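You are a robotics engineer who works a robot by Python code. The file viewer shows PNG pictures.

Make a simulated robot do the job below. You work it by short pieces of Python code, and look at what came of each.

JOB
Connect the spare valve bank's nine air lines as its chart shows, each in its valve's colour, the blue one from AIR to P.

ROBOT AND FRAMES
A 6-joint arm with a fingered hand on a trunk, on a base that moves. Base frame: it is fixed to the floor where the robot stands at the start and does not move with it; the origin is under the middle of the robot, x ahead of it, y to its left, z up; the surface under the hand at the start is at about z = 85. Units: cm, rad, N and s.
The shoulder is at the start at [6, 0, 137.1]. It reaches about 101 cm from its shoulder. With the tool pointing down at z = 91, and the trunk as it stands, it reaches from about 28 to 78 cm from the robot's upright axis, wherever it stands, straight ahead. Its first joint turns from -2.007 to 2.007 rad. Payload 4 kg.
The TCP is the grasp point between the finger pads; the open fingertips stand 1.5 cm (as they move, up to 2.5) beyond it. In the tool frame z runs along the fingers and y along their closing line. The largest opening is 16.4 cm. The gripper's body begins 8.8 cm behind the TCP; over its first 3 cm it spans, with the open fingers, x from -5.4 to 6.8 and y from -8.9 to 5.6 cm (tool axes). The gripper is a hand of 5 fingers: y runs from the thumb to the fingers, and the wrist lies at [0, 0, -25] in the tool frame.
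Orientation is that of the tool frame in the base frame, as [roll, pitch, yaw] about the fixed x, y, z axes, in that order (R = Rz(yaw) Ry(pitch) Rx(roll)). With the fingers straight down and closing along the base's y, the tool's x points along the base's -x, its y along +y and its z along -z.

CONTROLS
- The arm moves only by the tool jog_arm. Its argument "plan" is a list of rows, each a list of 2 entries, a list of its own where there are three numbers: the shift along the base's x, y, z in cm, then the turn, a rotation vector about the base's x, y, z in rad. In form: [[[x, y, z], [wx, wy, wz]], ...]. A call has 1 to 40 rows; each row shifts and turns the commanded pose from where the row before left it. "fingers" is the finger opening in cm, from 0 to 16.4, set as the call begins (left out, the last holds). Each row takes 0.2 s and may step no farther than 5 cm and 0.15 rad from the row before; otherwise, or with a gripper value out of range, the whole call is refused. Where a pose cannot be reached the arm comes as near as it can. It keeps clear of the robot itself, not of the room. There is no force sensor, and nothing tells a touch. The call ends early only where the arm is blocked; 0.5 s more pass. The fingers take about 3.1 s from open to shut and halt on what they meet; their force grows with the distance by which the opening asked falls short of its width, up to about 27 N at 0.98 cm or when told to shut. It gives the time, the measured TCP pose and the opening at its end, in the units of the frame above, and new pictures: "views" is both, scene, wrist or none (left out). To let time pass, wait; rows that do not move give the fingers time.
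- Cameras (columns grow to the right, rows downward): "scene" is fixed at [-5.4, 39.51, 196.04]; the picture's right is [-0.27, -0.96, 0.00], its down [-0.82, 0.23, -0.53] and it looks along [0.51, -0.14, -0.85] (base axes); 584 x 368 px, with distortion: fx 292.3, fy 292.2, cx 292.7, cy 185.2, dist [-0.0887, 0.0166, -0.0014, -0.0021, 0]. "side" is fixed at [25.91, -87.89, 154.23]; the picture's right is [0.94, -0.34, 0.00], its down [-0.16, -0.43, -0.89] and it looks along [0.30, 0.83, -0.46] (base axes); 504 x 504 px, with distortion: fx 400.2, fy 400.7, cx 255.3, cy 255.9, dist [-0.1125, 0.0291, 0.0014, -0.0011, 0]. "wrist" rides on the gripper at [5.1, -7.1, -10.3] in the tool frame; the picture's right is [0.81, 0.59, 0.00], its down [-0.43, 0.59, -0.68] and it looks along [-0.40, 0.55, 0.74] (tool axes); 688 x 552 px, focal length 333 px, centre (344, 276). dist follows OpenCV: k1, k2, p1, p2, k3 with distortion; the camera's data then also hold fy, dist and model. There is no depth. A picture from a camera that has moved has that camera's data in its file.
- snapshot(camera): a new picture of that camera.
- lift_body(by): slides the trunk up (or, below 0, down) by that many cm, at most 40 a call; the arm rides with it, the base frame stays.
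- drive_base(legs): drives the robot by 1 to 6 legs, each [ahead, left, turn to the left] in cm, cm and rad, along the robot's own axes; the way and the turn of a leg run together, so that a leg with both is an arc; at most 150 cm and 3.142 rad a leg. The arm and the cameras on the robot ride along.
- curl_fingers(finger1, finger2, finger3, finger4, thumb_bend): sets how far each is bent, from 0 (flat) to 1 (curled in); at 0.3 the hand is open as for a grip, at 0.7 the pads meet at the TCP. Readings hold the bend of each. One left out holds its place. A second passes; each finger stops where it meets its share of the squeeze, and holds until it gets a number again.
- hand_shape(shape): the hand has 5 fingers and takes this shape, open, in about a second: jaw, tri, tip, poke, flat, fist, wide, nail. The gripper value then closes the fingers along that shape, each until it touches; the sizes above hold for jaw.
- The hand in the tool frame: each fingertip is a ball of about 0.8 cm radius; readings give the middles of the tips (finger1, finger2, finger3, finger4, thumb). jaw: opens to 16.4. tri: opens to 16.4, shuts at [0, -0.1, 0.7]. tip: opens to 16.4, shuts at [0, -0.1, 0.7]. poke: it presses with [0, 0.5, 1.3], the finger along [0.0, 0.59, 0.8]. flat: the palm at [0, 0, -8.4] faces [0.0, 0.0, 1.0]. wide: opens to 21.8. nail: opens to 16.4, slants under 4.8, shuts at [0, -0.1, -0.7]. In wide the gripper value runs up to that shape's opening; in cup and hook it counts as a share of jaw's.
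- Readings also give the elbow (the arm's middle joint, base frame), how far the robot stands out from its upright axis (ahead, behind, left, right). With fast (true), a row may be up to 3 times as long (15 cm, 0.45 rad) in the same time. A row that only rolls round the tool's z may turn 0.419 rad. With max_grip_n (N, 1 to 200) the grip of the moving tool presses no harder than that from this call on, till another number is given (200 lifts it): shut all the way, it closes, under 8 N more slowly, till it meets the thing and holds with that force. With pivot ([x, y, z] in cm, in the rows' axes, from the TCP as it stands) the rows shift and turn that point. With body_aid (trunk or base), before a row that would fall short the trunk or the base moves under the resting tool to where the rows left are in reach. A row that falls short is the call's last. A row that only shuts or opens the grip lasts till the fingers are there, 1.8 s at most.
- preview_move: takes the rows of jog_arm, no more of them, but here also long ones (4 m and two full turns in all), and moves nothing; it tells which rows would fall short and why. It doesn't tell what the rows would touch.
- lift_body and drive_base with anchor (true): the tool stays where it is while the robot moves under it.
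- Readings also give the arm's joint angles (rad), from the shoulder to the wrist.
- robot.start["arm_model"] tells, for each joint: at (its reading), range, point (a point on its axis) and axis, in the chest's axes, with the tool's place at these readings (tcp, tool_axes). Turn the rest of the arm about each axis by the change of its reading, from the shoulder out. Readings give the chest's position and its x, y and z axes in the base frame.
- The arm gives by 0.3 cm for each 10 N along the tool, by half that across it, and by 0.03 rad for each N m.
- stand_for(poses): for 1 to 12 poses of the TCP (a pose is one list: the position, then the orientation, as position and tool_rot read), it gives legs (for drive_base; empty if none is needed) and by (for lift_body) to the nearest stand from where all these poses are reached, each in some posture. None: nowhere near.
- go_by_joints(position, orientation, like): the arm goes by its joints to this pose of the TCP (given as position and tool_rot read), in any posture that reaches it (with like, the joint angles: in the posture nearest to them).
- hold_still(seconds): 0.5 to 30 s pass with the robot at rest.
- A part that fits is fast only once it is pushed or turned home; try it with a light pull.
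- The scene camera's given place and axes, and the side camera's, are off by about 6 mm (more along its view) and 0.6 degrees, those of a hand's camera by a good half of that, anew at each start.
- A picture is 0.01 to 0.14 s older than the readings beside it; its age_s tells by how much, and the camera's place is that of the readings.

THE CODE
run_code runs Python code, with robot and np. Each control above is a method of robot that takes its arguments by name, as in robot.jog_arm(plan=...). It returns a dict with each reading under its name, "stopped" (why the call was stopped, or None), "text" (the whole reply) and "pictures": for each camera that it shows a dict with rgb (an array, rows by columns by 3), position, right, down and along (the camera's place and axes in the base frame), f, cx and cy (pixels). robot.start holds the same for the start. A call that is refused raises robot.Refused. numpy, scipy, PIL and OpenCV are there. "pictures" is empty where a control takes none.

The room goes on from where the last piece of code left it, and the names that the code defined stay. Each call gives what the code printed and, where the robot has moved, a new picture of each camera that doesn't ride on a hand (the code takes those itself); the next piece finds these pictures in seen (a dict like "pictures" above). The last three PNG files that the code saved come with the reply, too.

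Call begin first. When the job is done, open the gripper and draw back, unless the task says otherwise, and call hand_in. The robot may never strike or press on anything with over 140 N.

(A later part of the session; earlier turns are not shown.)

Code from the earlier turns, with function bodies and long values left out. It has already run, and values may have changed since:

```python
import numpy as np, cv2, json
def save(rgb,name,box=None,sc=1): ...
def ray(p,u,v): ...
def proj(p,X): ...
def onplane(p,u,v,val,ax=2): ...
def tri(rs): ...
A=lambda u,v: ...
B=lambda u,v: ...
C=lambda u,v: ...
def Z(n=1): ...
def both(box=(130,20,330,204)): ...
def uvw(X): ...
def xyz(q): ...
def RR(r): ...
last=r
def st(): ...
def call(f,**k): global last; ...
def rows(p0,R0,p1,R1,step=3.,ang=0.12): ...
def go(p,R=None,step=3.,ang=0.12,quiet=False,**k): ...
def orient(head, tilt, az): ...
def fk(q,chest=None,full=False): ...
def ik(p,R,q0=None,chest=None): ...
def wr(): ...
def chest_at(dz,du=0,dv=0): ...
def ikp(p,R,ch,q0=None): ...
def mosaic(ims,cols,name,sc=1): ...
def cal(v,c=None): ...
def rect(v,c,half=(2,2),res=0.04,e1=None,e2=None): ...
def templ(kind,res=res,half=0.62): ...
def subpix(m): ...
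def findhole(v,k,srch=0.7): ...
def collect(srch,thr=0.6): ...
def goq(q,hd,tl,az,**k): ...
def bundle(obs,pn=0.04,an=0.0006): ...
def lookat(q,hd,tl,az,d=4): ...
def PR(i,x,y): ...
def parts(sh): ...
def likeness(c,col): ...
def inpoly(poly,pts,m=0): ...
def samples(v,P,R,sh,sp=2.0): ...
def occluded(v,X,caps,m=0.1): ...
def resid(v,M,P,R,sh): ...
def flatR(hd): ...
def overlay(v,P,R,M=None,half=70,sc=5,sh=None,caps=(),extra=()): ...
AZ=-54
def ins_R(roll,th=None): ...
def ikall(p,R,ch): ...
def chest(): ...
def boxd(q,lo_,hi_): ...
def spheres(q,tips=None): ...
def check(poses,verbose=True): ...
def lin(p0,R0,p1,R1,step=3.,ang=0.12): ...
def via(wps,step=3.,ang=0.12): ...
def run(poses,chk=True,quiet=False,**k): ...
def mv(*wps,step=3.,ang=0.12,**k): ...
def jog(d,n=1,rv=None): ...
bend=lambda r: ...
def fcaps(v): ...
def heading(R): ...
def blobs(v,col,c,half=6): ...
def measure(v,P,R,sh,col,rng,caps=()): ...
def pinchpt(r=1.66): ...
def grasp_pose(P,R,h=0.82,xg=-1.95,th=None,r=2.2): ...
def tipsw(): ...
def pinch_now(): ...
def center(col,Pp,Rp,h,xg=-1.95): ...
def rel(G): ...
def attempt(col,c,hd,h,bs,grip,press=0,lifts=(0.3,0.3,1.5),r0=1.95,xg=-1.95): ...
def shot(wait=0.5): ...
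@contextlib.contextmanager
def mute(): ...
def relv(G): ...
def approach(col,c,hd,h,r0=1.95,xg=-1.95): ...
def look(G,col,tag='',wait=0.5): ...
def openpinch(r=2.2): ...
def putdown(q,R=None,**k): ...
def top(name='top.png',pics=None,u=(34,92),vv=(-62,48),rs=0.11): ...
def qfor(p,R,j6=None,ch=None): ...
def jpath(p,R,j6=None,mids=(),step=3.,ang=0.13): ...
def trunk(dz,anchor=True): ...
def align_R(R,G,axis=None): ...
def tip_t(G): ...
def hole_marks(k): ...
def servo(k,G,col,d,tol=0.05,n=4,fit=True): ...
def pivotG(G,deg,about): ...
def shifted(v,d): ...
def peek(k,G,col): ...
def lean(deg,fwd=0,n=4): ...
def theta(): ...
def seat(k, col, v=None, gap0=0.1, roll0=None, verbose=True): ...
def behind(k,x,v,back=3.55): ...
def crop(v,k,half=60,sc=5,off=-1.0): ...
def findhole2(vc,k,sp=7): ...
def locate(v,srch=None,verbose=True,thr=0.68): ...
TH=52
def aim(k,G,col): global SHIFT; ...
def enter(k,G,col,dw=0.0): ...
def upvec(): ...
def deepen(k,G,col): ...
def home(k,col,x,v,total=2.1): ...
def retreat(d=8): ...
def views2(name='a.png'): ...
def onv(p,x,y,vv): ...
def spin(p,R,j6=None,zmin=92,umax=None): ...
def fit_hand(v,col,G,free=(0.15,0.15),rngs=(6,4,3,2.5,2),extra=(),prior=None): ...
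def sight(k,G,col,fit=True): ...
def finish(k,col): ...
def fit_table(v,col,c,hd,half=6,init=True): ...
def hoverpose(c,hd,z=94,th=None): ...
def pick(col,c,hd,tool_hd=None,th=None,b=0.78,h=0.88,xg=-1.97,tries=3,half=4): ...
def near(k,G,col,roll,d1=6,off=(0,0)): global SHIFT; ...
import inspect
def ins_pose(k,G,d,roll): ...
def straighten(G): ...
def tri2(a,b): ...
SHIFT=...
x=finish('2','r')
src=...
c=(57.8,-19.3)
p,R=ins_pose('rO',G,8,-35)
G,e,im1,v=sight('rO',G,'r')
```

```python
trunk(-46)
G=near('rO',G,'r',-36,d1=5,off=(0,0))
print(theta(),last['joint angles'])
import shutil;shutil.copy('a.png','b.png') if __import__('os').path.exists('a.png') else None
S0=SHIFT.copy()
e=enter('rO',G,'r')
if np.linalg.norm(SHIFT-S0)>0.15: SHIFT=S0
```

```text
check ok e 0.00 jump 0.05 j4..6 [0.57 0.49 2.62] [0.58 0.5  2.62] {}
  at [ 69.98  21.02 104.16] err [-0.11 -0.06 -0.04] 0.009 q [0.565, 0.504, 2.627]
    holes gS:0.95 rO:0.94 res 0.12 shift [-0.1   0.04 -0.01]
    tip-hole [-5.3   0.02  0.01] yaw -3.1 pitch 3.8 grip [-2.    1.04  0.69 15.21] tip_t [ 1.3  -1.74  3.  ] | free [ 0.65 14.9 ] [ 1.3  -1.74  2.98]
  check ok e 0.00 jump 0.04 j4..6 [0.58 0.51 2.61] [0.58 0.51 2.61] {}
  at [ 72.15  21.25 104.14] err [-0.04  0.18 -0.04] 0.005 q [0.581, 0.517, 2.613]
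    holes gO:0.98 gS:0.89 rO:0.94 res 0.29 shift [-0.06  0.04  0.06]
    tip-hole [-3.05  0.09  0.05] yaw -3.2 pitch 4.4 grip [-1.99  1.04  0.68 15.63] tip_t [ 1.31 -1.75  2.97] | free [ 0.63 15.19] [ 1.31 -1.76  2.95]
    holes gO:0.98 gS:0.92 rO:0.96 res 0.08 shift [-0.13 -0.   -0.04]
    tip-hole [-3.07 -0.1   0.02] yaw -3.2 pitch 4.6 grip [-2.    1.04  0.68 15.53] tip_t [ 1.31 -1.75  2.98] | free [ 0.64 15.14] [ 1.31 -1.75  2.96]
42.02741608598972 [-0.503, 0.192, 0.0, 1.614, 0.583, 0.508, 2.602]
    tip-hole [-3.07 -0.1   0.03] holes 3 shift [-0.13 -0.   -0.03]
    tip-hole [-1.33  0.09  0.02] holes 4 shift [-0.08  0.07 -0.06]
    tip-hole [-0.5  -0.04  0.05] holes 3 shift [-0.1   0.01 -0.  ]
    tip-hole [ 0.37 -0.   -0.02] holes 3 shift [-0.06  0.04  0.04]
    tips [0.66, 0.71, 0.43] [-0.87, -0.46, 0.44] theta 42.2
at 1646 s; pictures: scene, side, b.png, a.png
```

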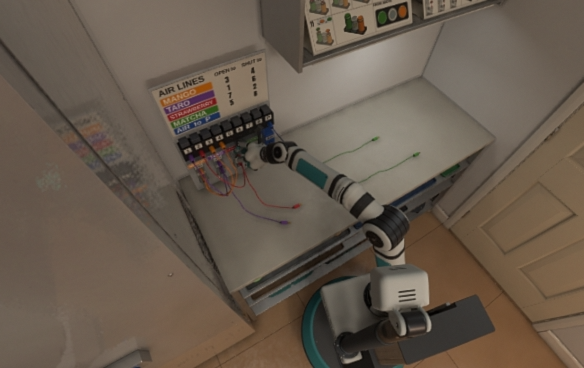

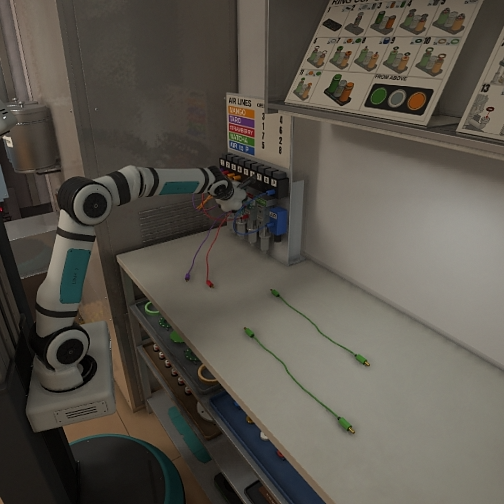

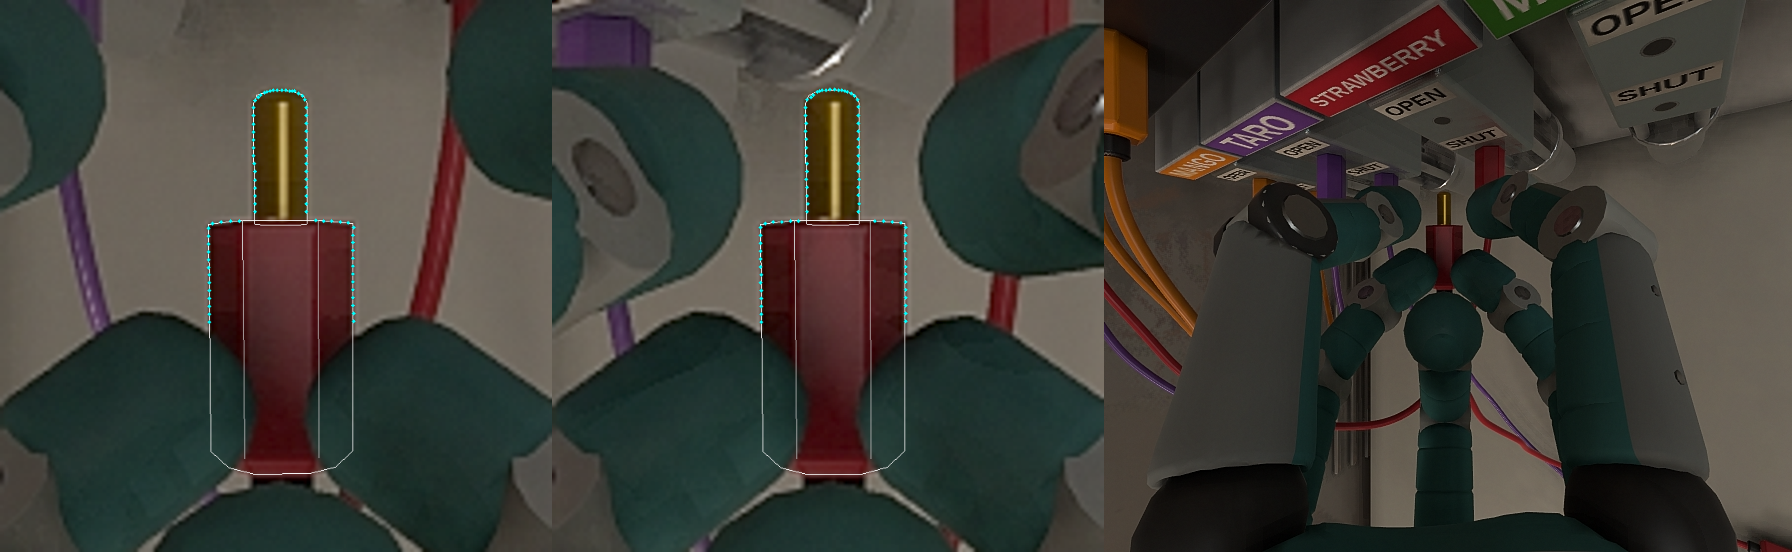

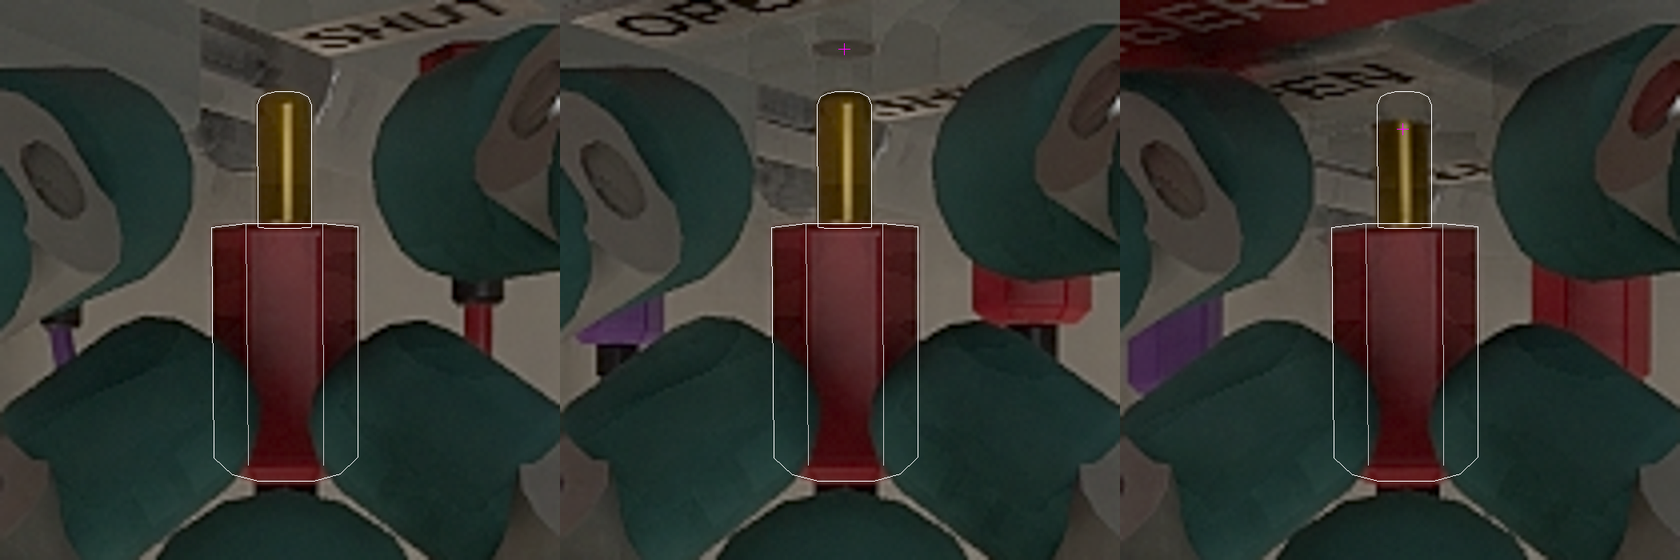

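```python
straighten(G)
x=finish('rO','r');print(x)
```

```text
straighten [-0.   -0.15  0.22]
    pinch [-2.38 -0.24  0.36] theta 48.0
    holes 5:0.84 gO:0.97 gS:0.82 res 0.34 shift [-0.1  0.   0.1]
    seat gap 0.60 off [0.01 0.  ] roll,pitch,yaw [35.34 -2.67 -1.82] n 73
    to behind [-0.29  0.48 -0.53]
    clamp [-4.3  -0.29  0.32]
    cmd 0.9 pinch [-3.98 -0.02  0.31] tcp [0.43 0.13 0.15]
    cmd 1.4 pinch [-3.49 -0.01  0.14] tcp [ 0.92  0.14 -0.02]
    cmd 1.8 pinch [-3.49 -0.01  0.07] tcp [0.95 0.09 0.03]
    holes 5:0.87 gO:0.97 res 0.09 shift [0.02 0.1  0.06]
    seat gap -0.03 off [ 0.03 -0.  ] roll,pitch,yaw [36.84 -0.17 -1.45] n 70
[-0.03  0.03 -0.    0.64 -0.   -0.03]
at 1666 s; pictures: scene, side, c.png
```

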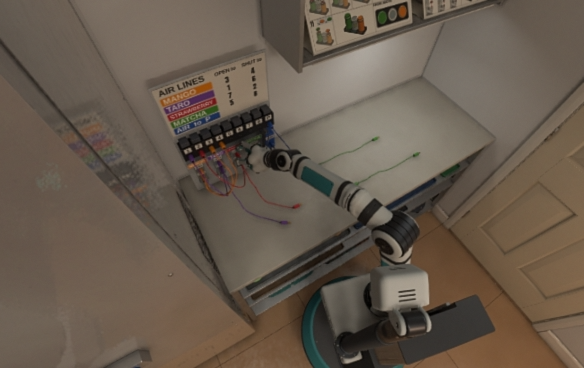

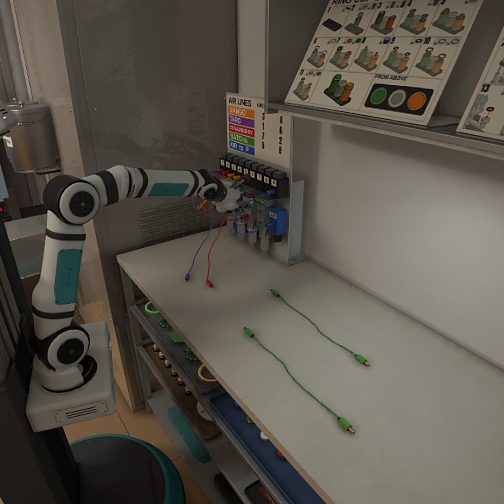

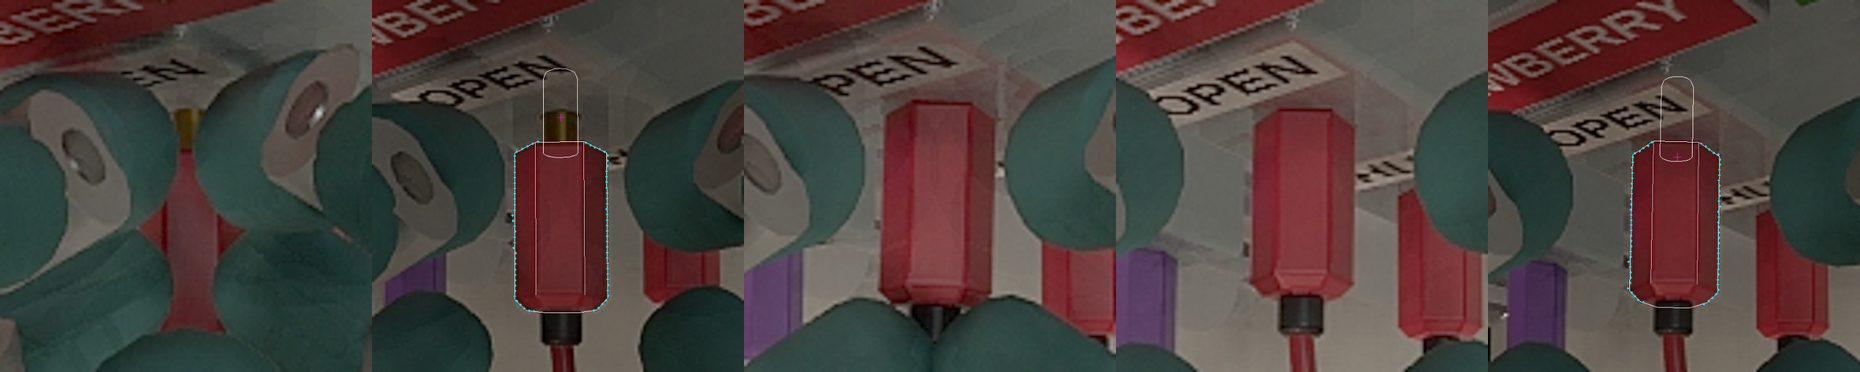

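```python
retreat(7)
mv((xyz([60,17,109]),None),step=2)
trunk(-33)
mv((xyz([53,15,107]),orient(50,TH,AZ)),step=2)
trunk(-12)
for dv in (0,10):
 for dz in (5,-10,-40,-50,-58):
  print(dv,dz,[(roll,[np.round(q[4:],2).tolist() for th in (42,49) for q in ikall(xyz([75,13.75,101]),ins_R(roll,th),chest_at(dz,0,dv))]) for roll in (-15,-8,0)])
top()
```

```text
check ok e 0.00 jump 0.06 j4..6 [0.49 0.43 2.64] [0.54 0.47 2.71] {}
  at [ 59.84  17.05 109.04] err [-0.16  0.05  0.04] 0.000 q [0.485, 0.429, 2.712]
  check ok e 0.00 jump 0.19 j4..6 [1.14 0.26 0.89] [1.4  0.69 1.66] {}
  at [ 52.91  15.07 107.04] err [-0.09  0.07  0.04] 0.007 q [1.133, 0.686, 0.899]
0 5 [(-15, []), (-8, []), (0, [[-2.5, 0.32, -1.03], [-2.66, 0.49, -0.86]])]
0 -10 [(-15, [[2.8, 0.17, 0.03]]), (-8, [[-2.69, 0.13, -0.81], [-2.82, 0.32, -0.67]]), (0, [[-1.93, 0.2, -1.62], [-2.43, 0.34, -1.11]])]
0 -40 [(-15, [[0.13, 0.44, 2.71], [0.02, 0.26, 2.84]]), (-8, [[-0.12, 0.49, 2.89]]), (0, [[-0.61, 0.4, -3.0]])]
0 -50 [(-15, [[0.09, 0.68, 2.76], [0.01, 0.49, 2.84]]), (-8, [[-0.09, 0.72, 2.85], [-0.2, 0.54, 2.95]]), (0, [[-0.27, 0.78, 2.92]])]
0 -58 [(-15, [[0.07, 0.88, 2.79], [0.01, 0.69, 2.85]]), (-8, [[-0.07, 0.93, 2.83], [-0.15, 0.74, 2.9]]), (0, [[-0.23, 0.98, 2.86], [-0.31, 0.79, 2.93]])]
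10 5 [(-15, [[2.64, 0.4, 0.02], [2.85, 0.56, -0.17]]), (-8, []), (0, [])]
10 -10 [(-15, [[2.28, 0.25, 0.4], [2.73, 0.39, -0.03]]), (-8, [[2.7, 0.16, -0.05]]), (0, [[-2.65, 0.14, -1.04]])]
10 -40 [(-15, [[0.41, 0.48, 2.33], [0.55, 0.3, 2.2]]), (-8, [[0.15, 0.47, 2.51], [0.16, 0.28, 2.5]]), (0, [[-0.14, 0.49, 2.71], [-0.27, 0.31, 2.84]])]
10 -50 [(-15, [[0.29, 0.7, 2.47], [0.32, 0.52, 2.45]]), (-8, [[0.11, 0.71, 2.57], [0.09, 0.52, 2.58]]), (0, [[-0.1, 0.73, 2.66], [-0.16, 0.54, 2.72]])]
10 -58 [(-15, [[0.24, 0.9, 2.55], [0.24, 0.7, 2.54]]), (-8, [[0.09, 0.91, 2.59], [0.07, 0.71, 2.61]]), (0, [[-0.08, 0.93, 2.64], [-0.12, 0.73, 2.67]])]
at 1678 s; pictures: scene, side, top.png
```

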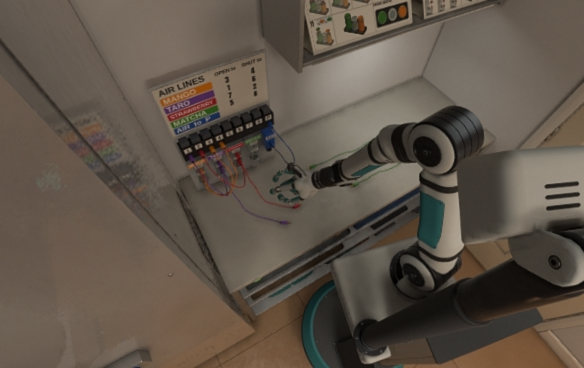

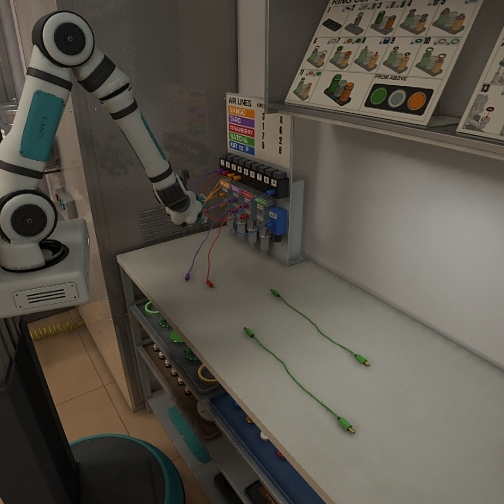

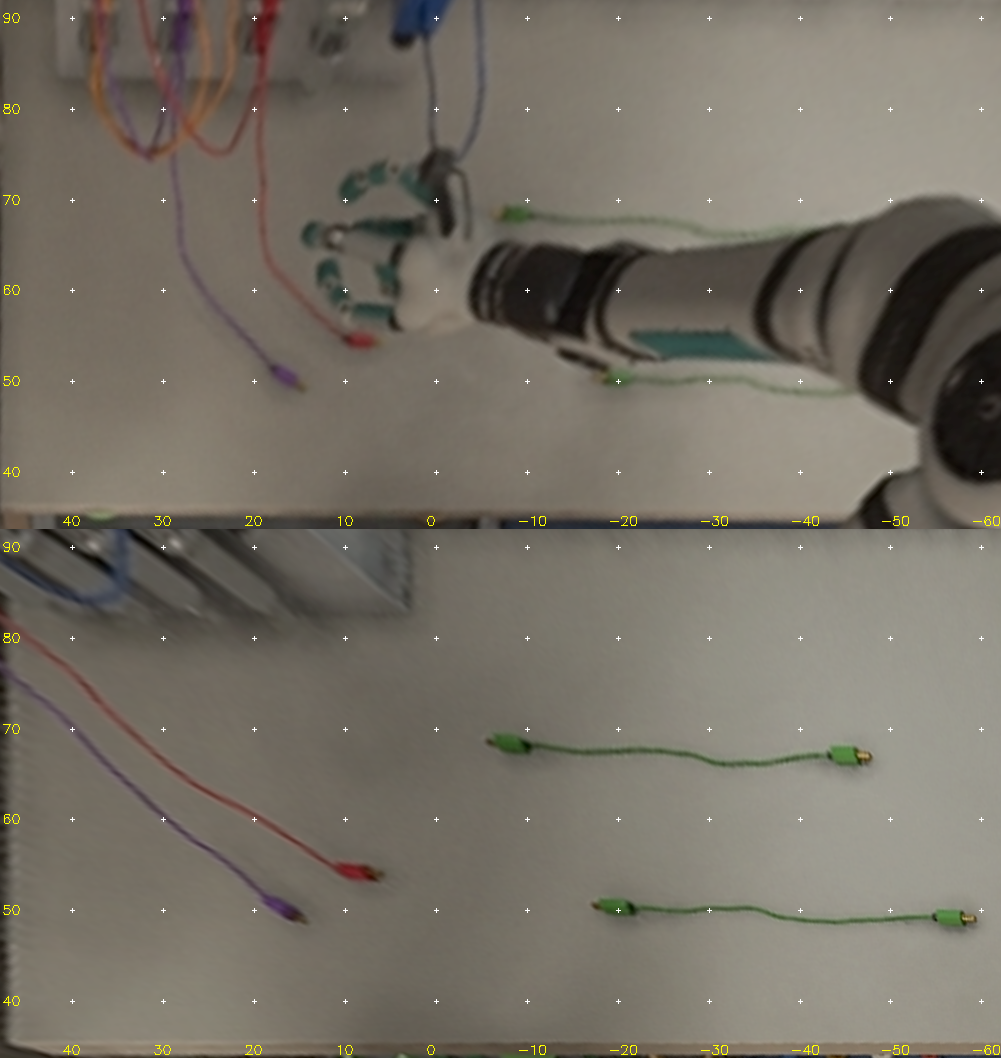

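```python
d=xyz([0,5,0]);r=call('drive_base',legs=[[float(d[0]),float(d[1]),0]])
print(uvw(np.array(last['chest position'])),uvw(st()[0]))
c=(68.3,-8.5)
print([(hd,[np.round(q[3:],2) for z in (87,95) for q in ikall(*hoverpose(c,hd,z),chest())]) for hd in (70,75,80,85)])
mv((xyz([52,2,105]),orient(58,TH,AZ)),(xyz([56,-12,101]),orient(68,TH,AZ)),hoverpose(c,74,96),step=2.5)
mv(hoverpose(c,75))
G=pick('g',c,86,tool_hd=77)
```

```text
[  0.18   5.   124.88] [ 53.06  20.23 107.09]
[(70, [array([1.17, 1.01, 1.17, 0.12]), array([1.27, 0.97, 1.22, 0.17])]), (75, [array([1.07, 0.94, 1.24, 0.14]), array([1.17, 0.91, 1.3 , 0.18])]), (80, [array([0.95, 0.88, 1.33, 0.15]), array([1.06, 0.85, 1.38, 0.19])]), (85, [array([0.83, 0.82, 1.41, 0.16])])]
  check ok e 0.00 jump 0.11 j4..6 [ 0.92  0.7  -0.09] [1.85 1.29 0.19] {}
  at [ 67.28 -11.27  95.78] err [-0.19  0.11 -0.22] 0.008 q [0.918, 1.288, 0.183]
  check ok e 0.00 jump 0.05 j4..6 [0.92 1.28 0.17] [0.92 1.28 0.17] {}
  at [ 67.87 -10.92  94.13] err [0.24 0.09 0.13] 0.006 q [0.92, 1.276, 0.164]
  plug [68.44 -7.83 86.17 85.69] n 79 good 77 tip 16
    open [-2.06  1.73  0.38 -0.02] mismatch 9
    closed along,side,above,pitch [-2.09  1.    0.71  3.57] plug z 85.81 tip h [1.27 1.37] 0.7 0.7
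    lifted along,side,above,pitch [-2.05  1.03  0.8   5.39] plug z 87.73 tip h [3.31 3.25] 0.7 0.7
at 1696 s; pictures: scene, side, pick0.png
```

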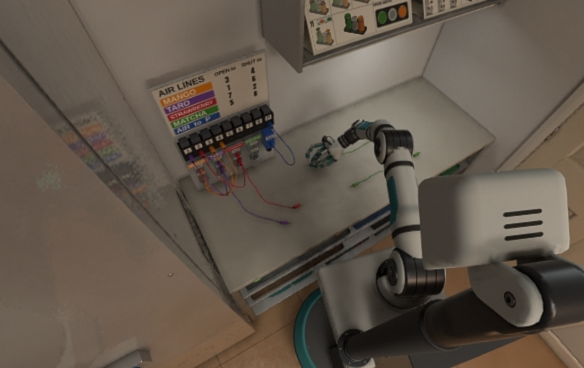

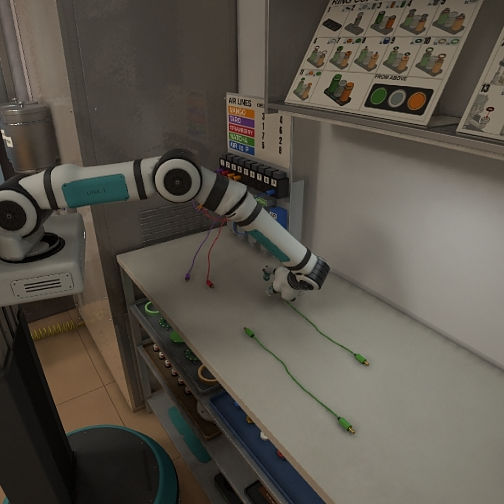

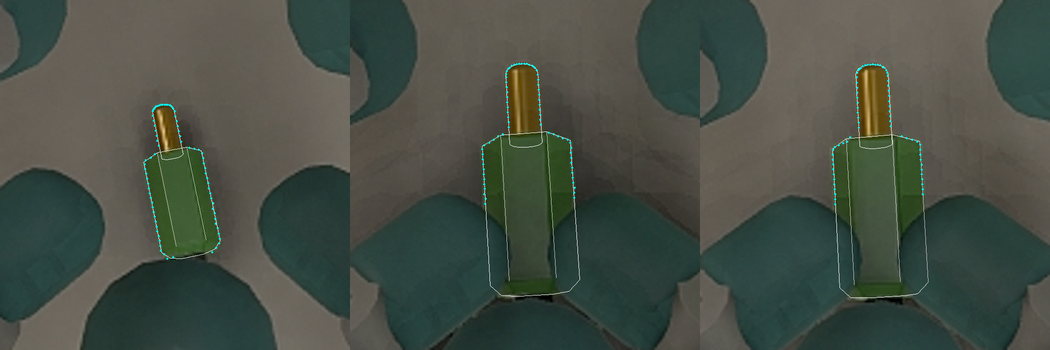

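```python
mv((xyz([58,-6,92]),orient(80,TH,AZ)),(xyz([55.5,6,95]),orient(80,TH,AZ)),(xyz([56,16,99]),orient(76,TH,AZ)),(xyz([56,24.5,101]),orient(76,TH,AZ)),step=1.3)
G,im,v=look(G,'g','dragged')
mv((xyz([56,16,101]),orient(45,TH,AZ)),step=1.5)
trunk(-30);trunk(-47)
mv((xyz([60,14.5,100.5]),orient(20,45,AZ)),step=1.5,ang=0.06)
G,im,v=look(G,'g','ready')
p,R=ins_pose('gS',G,8,-6);mv((p+xyz([0,0,0]),R),step=1.2,ang=0.06)
G,e,im1,v=sight('gS',G,'g')
save(v['rgb'],'b.png');top()
```

```text
check ok e 0.00 jump 0.07 j4..6 [ 0.91  0.86 -0.14] [1.49 1.27 0.13] {}
  at [ 55.88  24.69 101.05] err [-0.12  0.19  0.05] 0.003 q [1.487, 0.859, -0.047]
    dragged along,side,above,pitch [-2.    1.03  0.73  9.46] plug z 100.33 tip h [15.71 15.65] 0.7 0.7
  check ok e 0.00 jump 0.11 j4..6 [ 1.57  0.73 -0.29] [ 2.09  0.83 -0.08] {}
  at [ 55.88  15.86 101.11] err [-0.12 -0.14  0.11] 0.003 q [2.093, 0.728, -0.295]
  check ok e 0.00 jump 0.15 j4..6 [0.3  0.53 1.24] [0.9  0.74 2.1 ] {}
  at [ 60.16  14.47 100.52] err [ 0.16 -0.03  0.02] 0.005 q [0.307, 0.531, 2.094]
    ready along,side,above,pitch [-1.91  1.02  0.78 19.58] plug z 99.71 tip h [15.   14.92] 0.7 0.7
  check ok e 0.00 jump 0.11 j4..6 [-0.05  0.54  2.2 ] [0.24 0.66 2.76] {}
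  at [67.15 13.69 99.97] err [-0.02 -0.04 -0.21] 0.008 q [-0.065, 0.656, 2.772]
    no holes seen
    tip-hole [-8.11  0.06 -0.19] yaw -0.2 pitch 4.0 grip [-1.94  1.02  0.69 17.26] tip_t [ 1.32 -1.77  2.91] | free [ 0.64 16.82] [ 1.32 -1.78  2.88]
at 1717 s; pictures: scene, side, b.png, top.png
```

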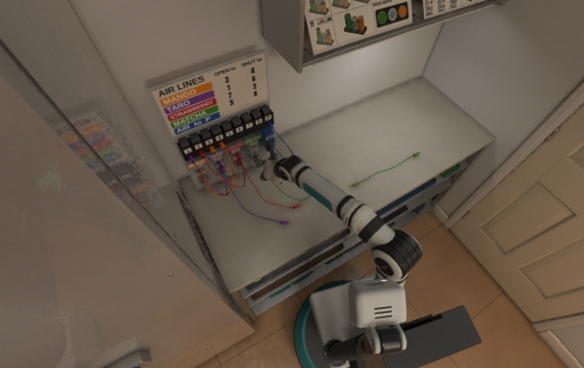

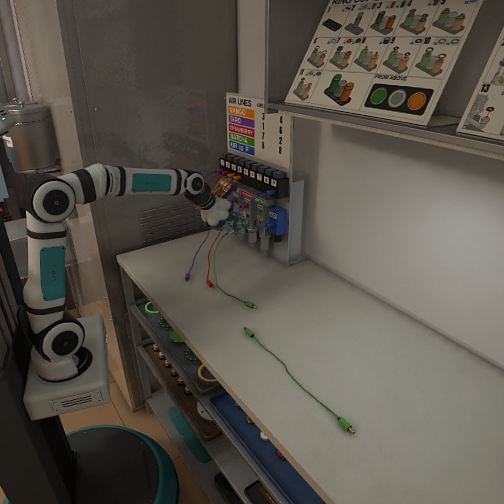

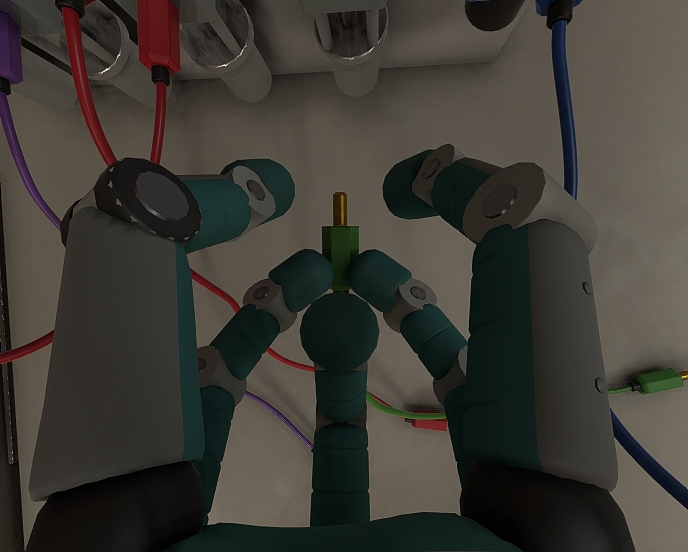

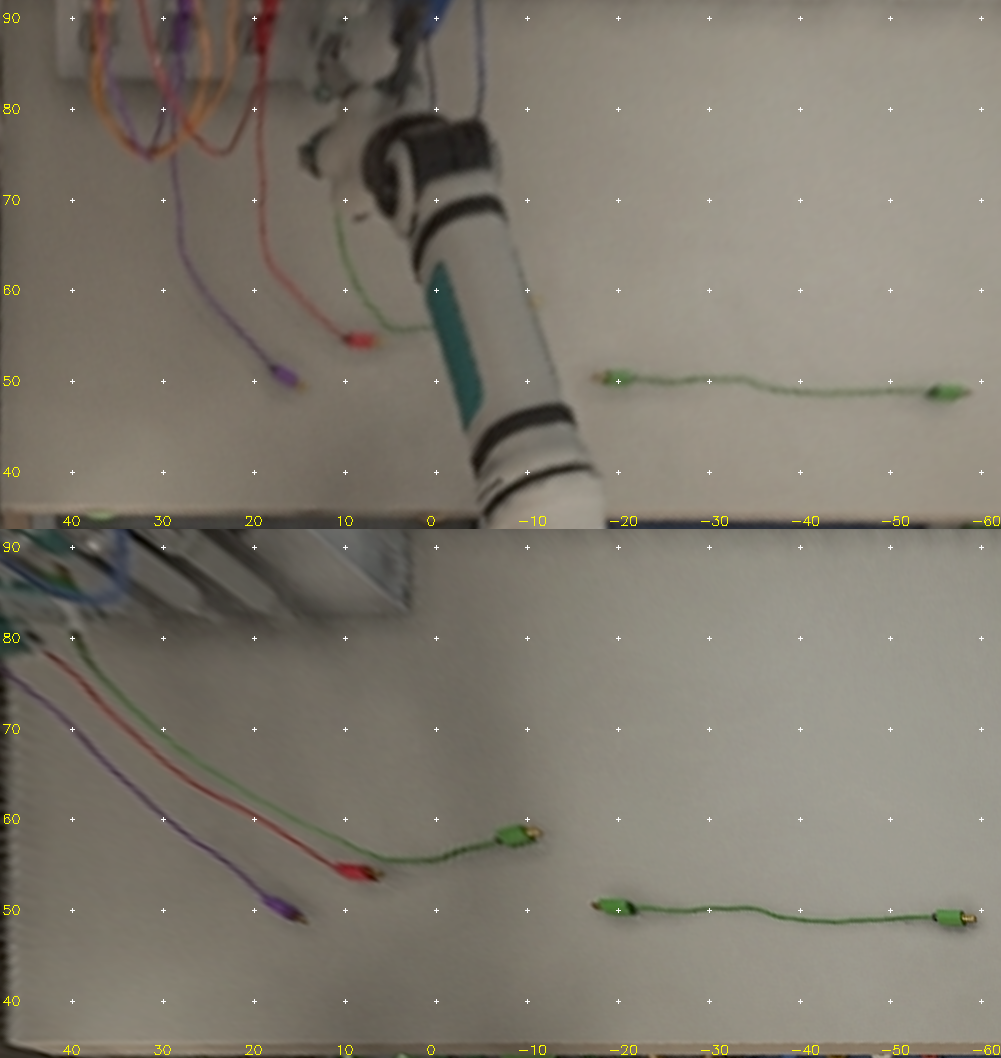

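```python
G=near('gS',G,'g',-6,d1=5,off=(0,0))
print(theta(),last['joint angles'])
```

```text
check ok e 0.00 jump 0.02 j4..6 [-0.07  0.62  2.77] [-0.07  0.64  2.78] {}
  at [ 70.08  13.8  100.26] err [-0.06  0.05  0.17] 0.007 q [-0.066, 0.625, 2.782]
    holes gS:0.96 res 0.01 shift [-0.1   0.04  0.  ]
    tip-hole [-5.16  0.12  0.19] yaw -1.0 pitch 5.7 grip [-1.94  1.02  0.68 17.21] tip_t [ 1.32 -1.77  2.9 ] | free [ 0.55 16.18] [ 1.34 -1.79  2.84]
  check ok e 0.00 jump 0.04 j4..6 [-0.06  0.63  2.76] [-0.06  0.63  2.77] {}
  at [ 72.5   13.67 100.01] err [ 0.27 -0.03 -0.06] 0.008 q [-0.059, 0.637, 2.756]
    holes gO:0.95 gS:0.98 res 0.09 shift [-0.08  0.07 -0.01]
    tip-hole [-2.83  0.02 -0.05] yaw -0.5 pitch 6.6 grip [-1.94  1.02  0.7  18.07] tip_t [ 1.33 -1.79  2.87] | free [ 0.54 16.36] [ 1.35 -1.81  2.81]
    holes gO:0.96 gS:0.97 res 0.09 shift [-0.08  0.06 -0.02]
    tip-hole [-3.2  -0.03  0.  ] yaw -1.0 pitch 6.1 grip [-1.94  1.02  0.7  18.15] tip_t [ 1.33 -1.79  2.87] | free [ 0.55 16.35] [ 1.34 -1.81  2.82]
39.98556113486811 [-0.438, 0.187, 0.0, 1.602, -0.063, 0.648, 2.77]
at 1723 s; pictures: scene, side, a.png
```

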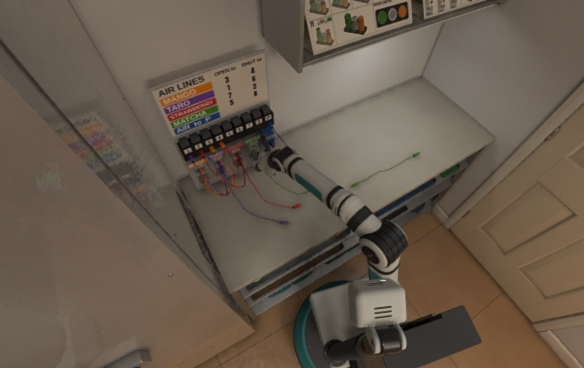

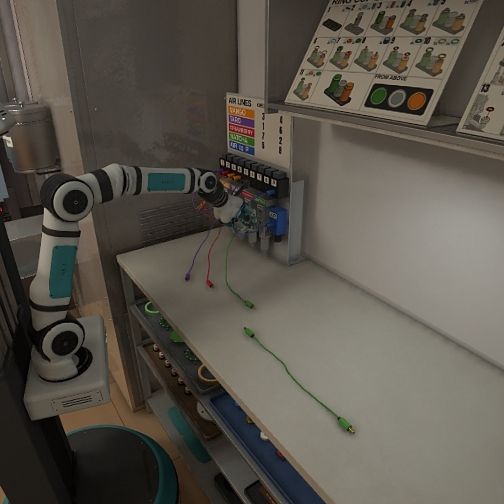

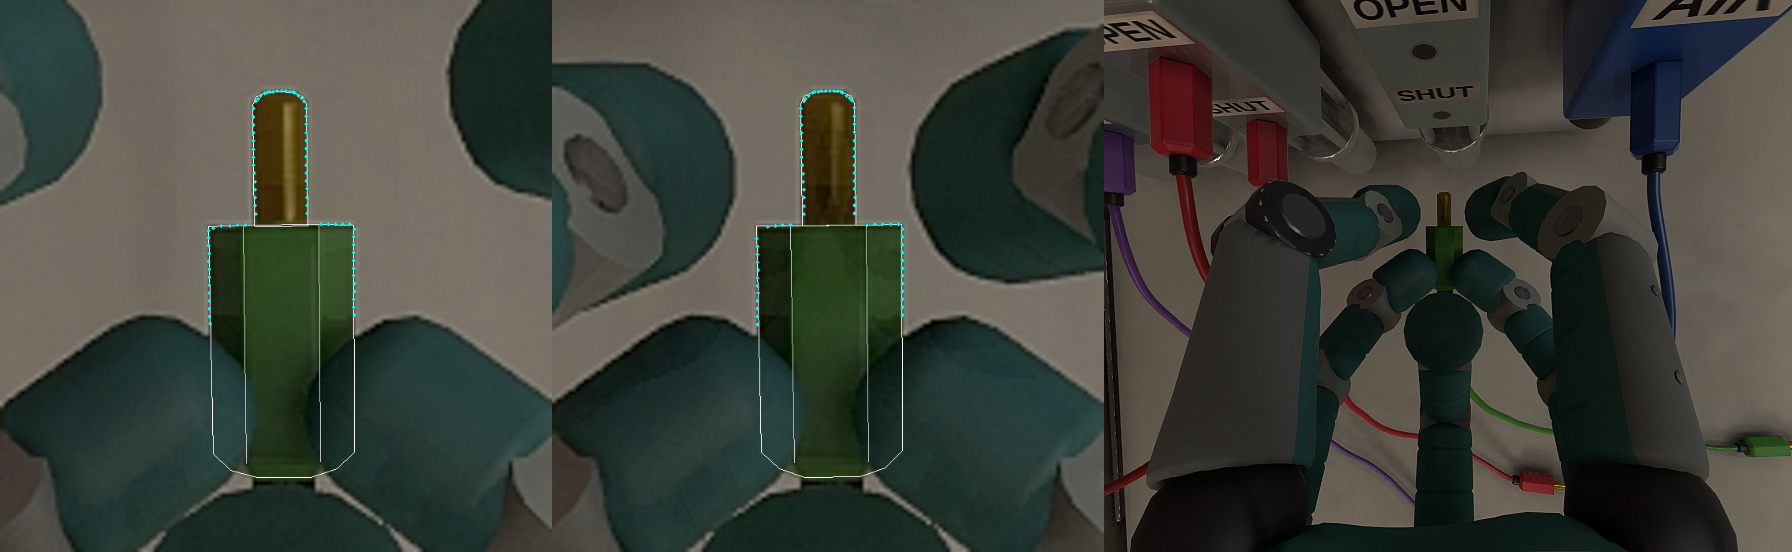

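```python
S0=SHIFT.copy()
e=enter('gS',G,'g')
if np.linalg.norm(SHIFT-S0)>0.15: SHIFT=S0
```

```text
tip-hole [-3.19 -0.03 -0.  ] holes 2 shift [-0.07  0.07 -0.03]
    tip-hole [-1.18  0.05  0.13] holes 2 shift [-0.07 -0.01  0.02]
    tip-hole [-0.6  -0.   -0.09] holes 2 shift [-0.11  0.05 -0.  ]
    tip-hole [-0.6   0.01  0.08] holes 2 shift [-0.11  0.16  0.03]
    tip-hole [0.47 0.04 0.01] holes 0 shift [-0.1   0.1   0.01]
    tips [0.73, 0.79, 0.37] [-0.93, -0.41, 0.43] theta 40.0
at 1729 s; pictures: scene, side, a.png
```

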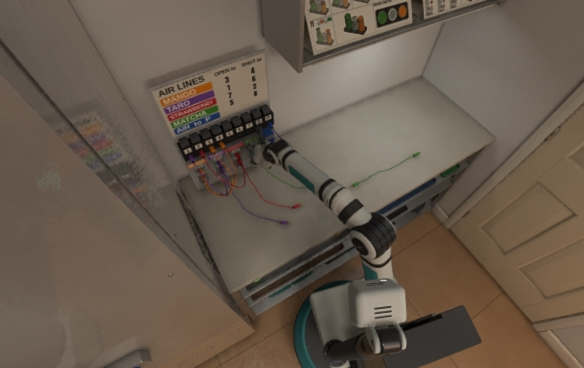

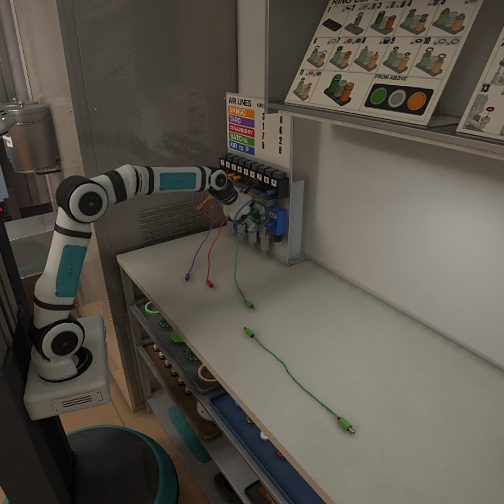

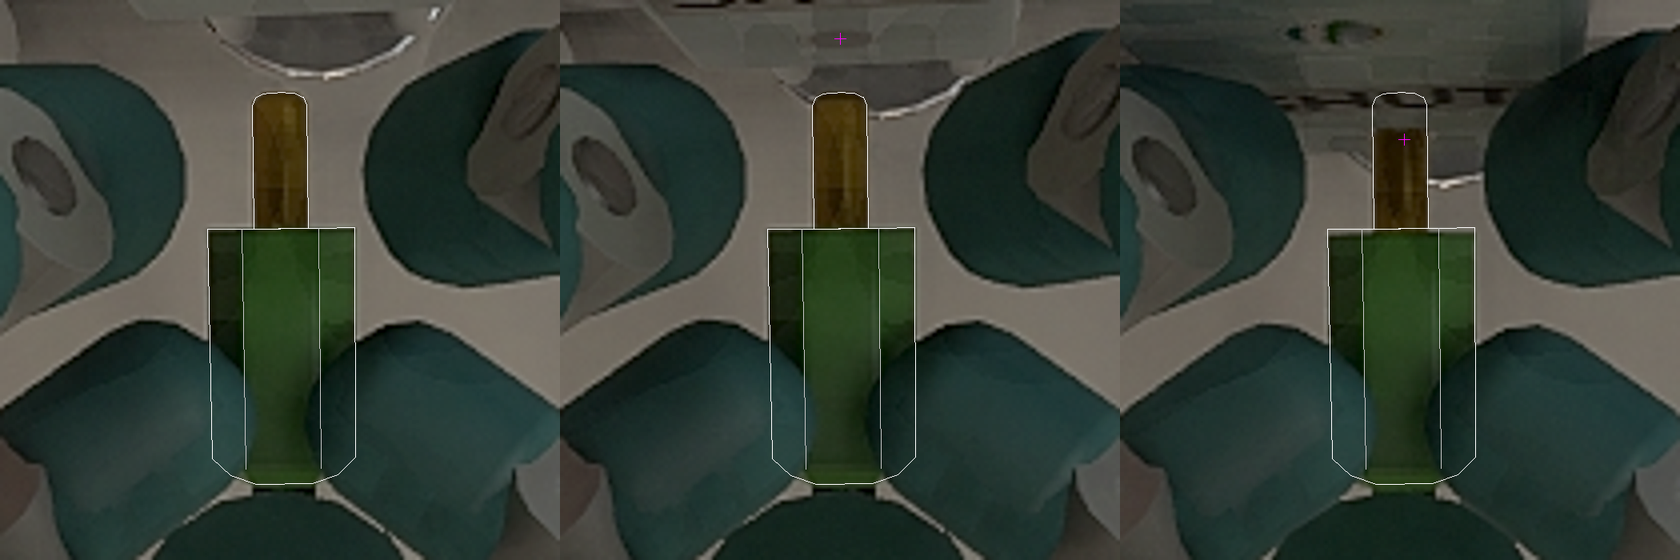

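```python
straighten(G)
x=finish('gS','g');print(x)
```

```text
straighten [-0.   -0.05  0.28]
    pinch [-2.37 -0.09  0.68] theta 48.0
    holes gO:0.92 res 0.01 shift [-0.12  0.11  0.01]
    seat gap 0.53 off [0.   0.05] roll,pitch,yaw [5.6  0.03 0.41] n 69
    to behind [-0.2   0.08 -0.76]
    clamp [-4.08  0.03  0.25]
    cmd 0.9 pinch [-3.61 -0.15  0.16] tcp [ 0.55 -0.19  0.  ]
    cmd 1.4 pinch [-3.43 -0.1   0.23] tcp [ 0.8  -0.1   0.21]
    cmd 1.8 pinch [-3.41 -0.05  0.13] tcp [ 0.92 -0.02  0.25]
    holes gO:0.94 res 0.03 shift [-0.05  0.01  0.02]
    seat gap -0.05 off [ 0.01 -0.01] roll,pitch,yaw [ 4.85 -0.96 -0.51] n 71
[-0.05  0.01 -0.01  0.08 -0.02 -0.01]
at 1750 s; pictures: scene, side, c.png
```

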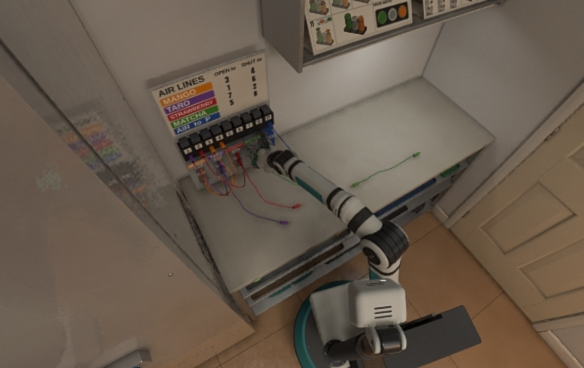

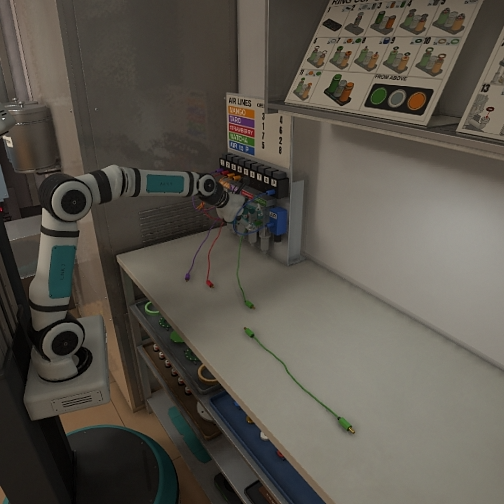

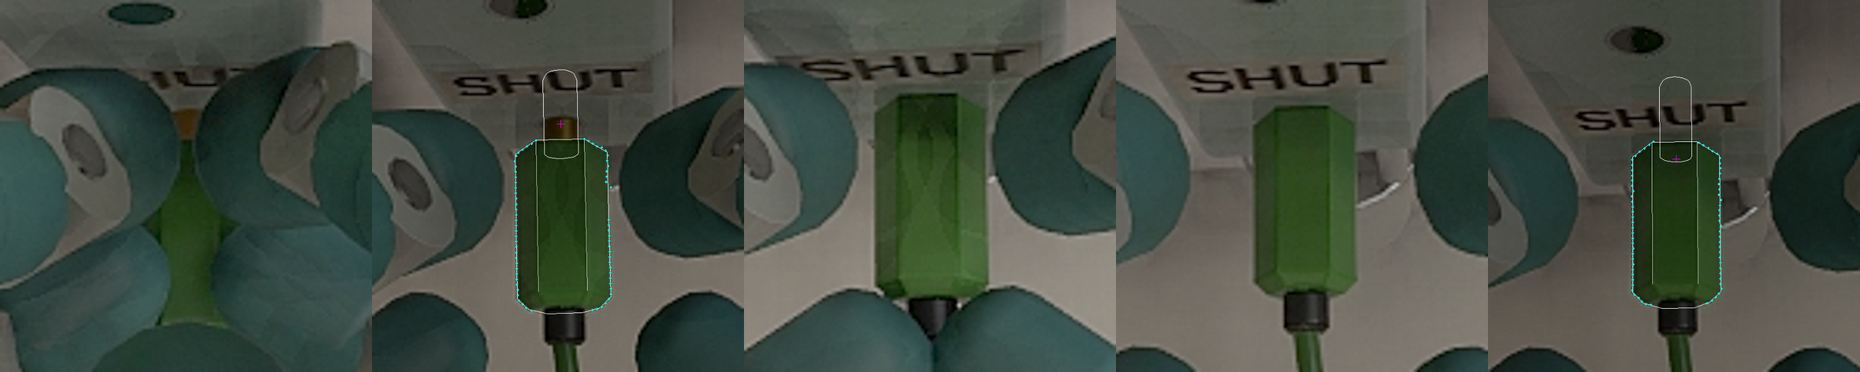

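```python
retreat(6)
mv((xyz([61,14.5,106]),orient(20,45,AZ)),step=1.5,ang=0.06)
mv((xyz([56,15,106]),orient(45,TH,AZ)),step=1.5,ang=0.06)
trunk(-30);trunk(-10)
c=(50.5,-19.7)
print([(hd,[np.round(q[3:],2) for z in (87,95) for q in ikall(*hoverpose(c,hd,z),chest())]) for hd in (70,75,80,85)])
mv((xyz([51,0,104]),orient(60,TH,AZ)),hoverpose(c,74,98),step=2.5)
mv(hoverpose(c,77))
G=pick('g',c,88,tool_hd=80)
top()
```

```text
check ok e 0.00 jump 0.10 j4..6 [-0.06  0.58  2.17] [0.25 0.67 2.71] {}
  at [ 60.92  14.75 106.  ] err [-0.08  0.25  0.  ] 0.006 q [0.243, 0.668, 2.175]
  check ok e 0.00 jump 0.13 j4..6 [0.34 0.67 1.26] [0.87 0.89 2.05] {}
  at [ 56.17  14.84 105.89] err [ 0.17 -0.16 -0.11] 0.004 q [0.876, 0.887, 1.251]
[(70, [array([ 1.45,  0.84,  1.2 , -0.17]), array([ 1.54,  0.8 ,  1.27, -0.11])]), (75, [array([ 1.39,  0.77,  1.25, -0.16]), array([ 1.47,  0.74,  1.32, -0.11])]), (80, [array([ 1.32,  0.71,  1.3 , -0.16]), array([ 1.4 ,  0.69,  1.38, -0.12])]), (85, [array([ 1.25,  0.66,  1.36, -0.17])])]
  check ok e 0.00 jump 0.11 j4..6 [ 0.74  0.75 -0.18] [ 1.87  1.35 -0.08] {}
  at [ 49.32 -23.17  98.29] err [-0.24 -0.2   0.29] 0.003 q [0.733, 1.347, -0.082]
  check ok e 0.00 jump 0.06 j4..6 [ 0.72  1.33 -0.12] [ 0.73  1.34 -0.1 ] {}
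  at [ 50.01 -21.95  94.14] err [0.09 0.29 0.14] 0.004 q [0.73, 1.328, -0.126]
  plug [ 50.38 -19.28  88.16  85.67] n 75 good 73 tip 16
    open [-1.98  1.75  0.17  0.05] mismatch 8
    closed along,side,above,pitch [-1.92  1.09  0.49  1.41] plug z 85.96 tip h [1.38 1.41] 0.7 0.7
    lifted along,side,above,pitch [-1.95  1.07  0.52  2.13] plug z 87.81 tip h [3.21 3.29] 0.7 0.7
at 1779 s; pictures: scene, side, pick0.png, top.png
```

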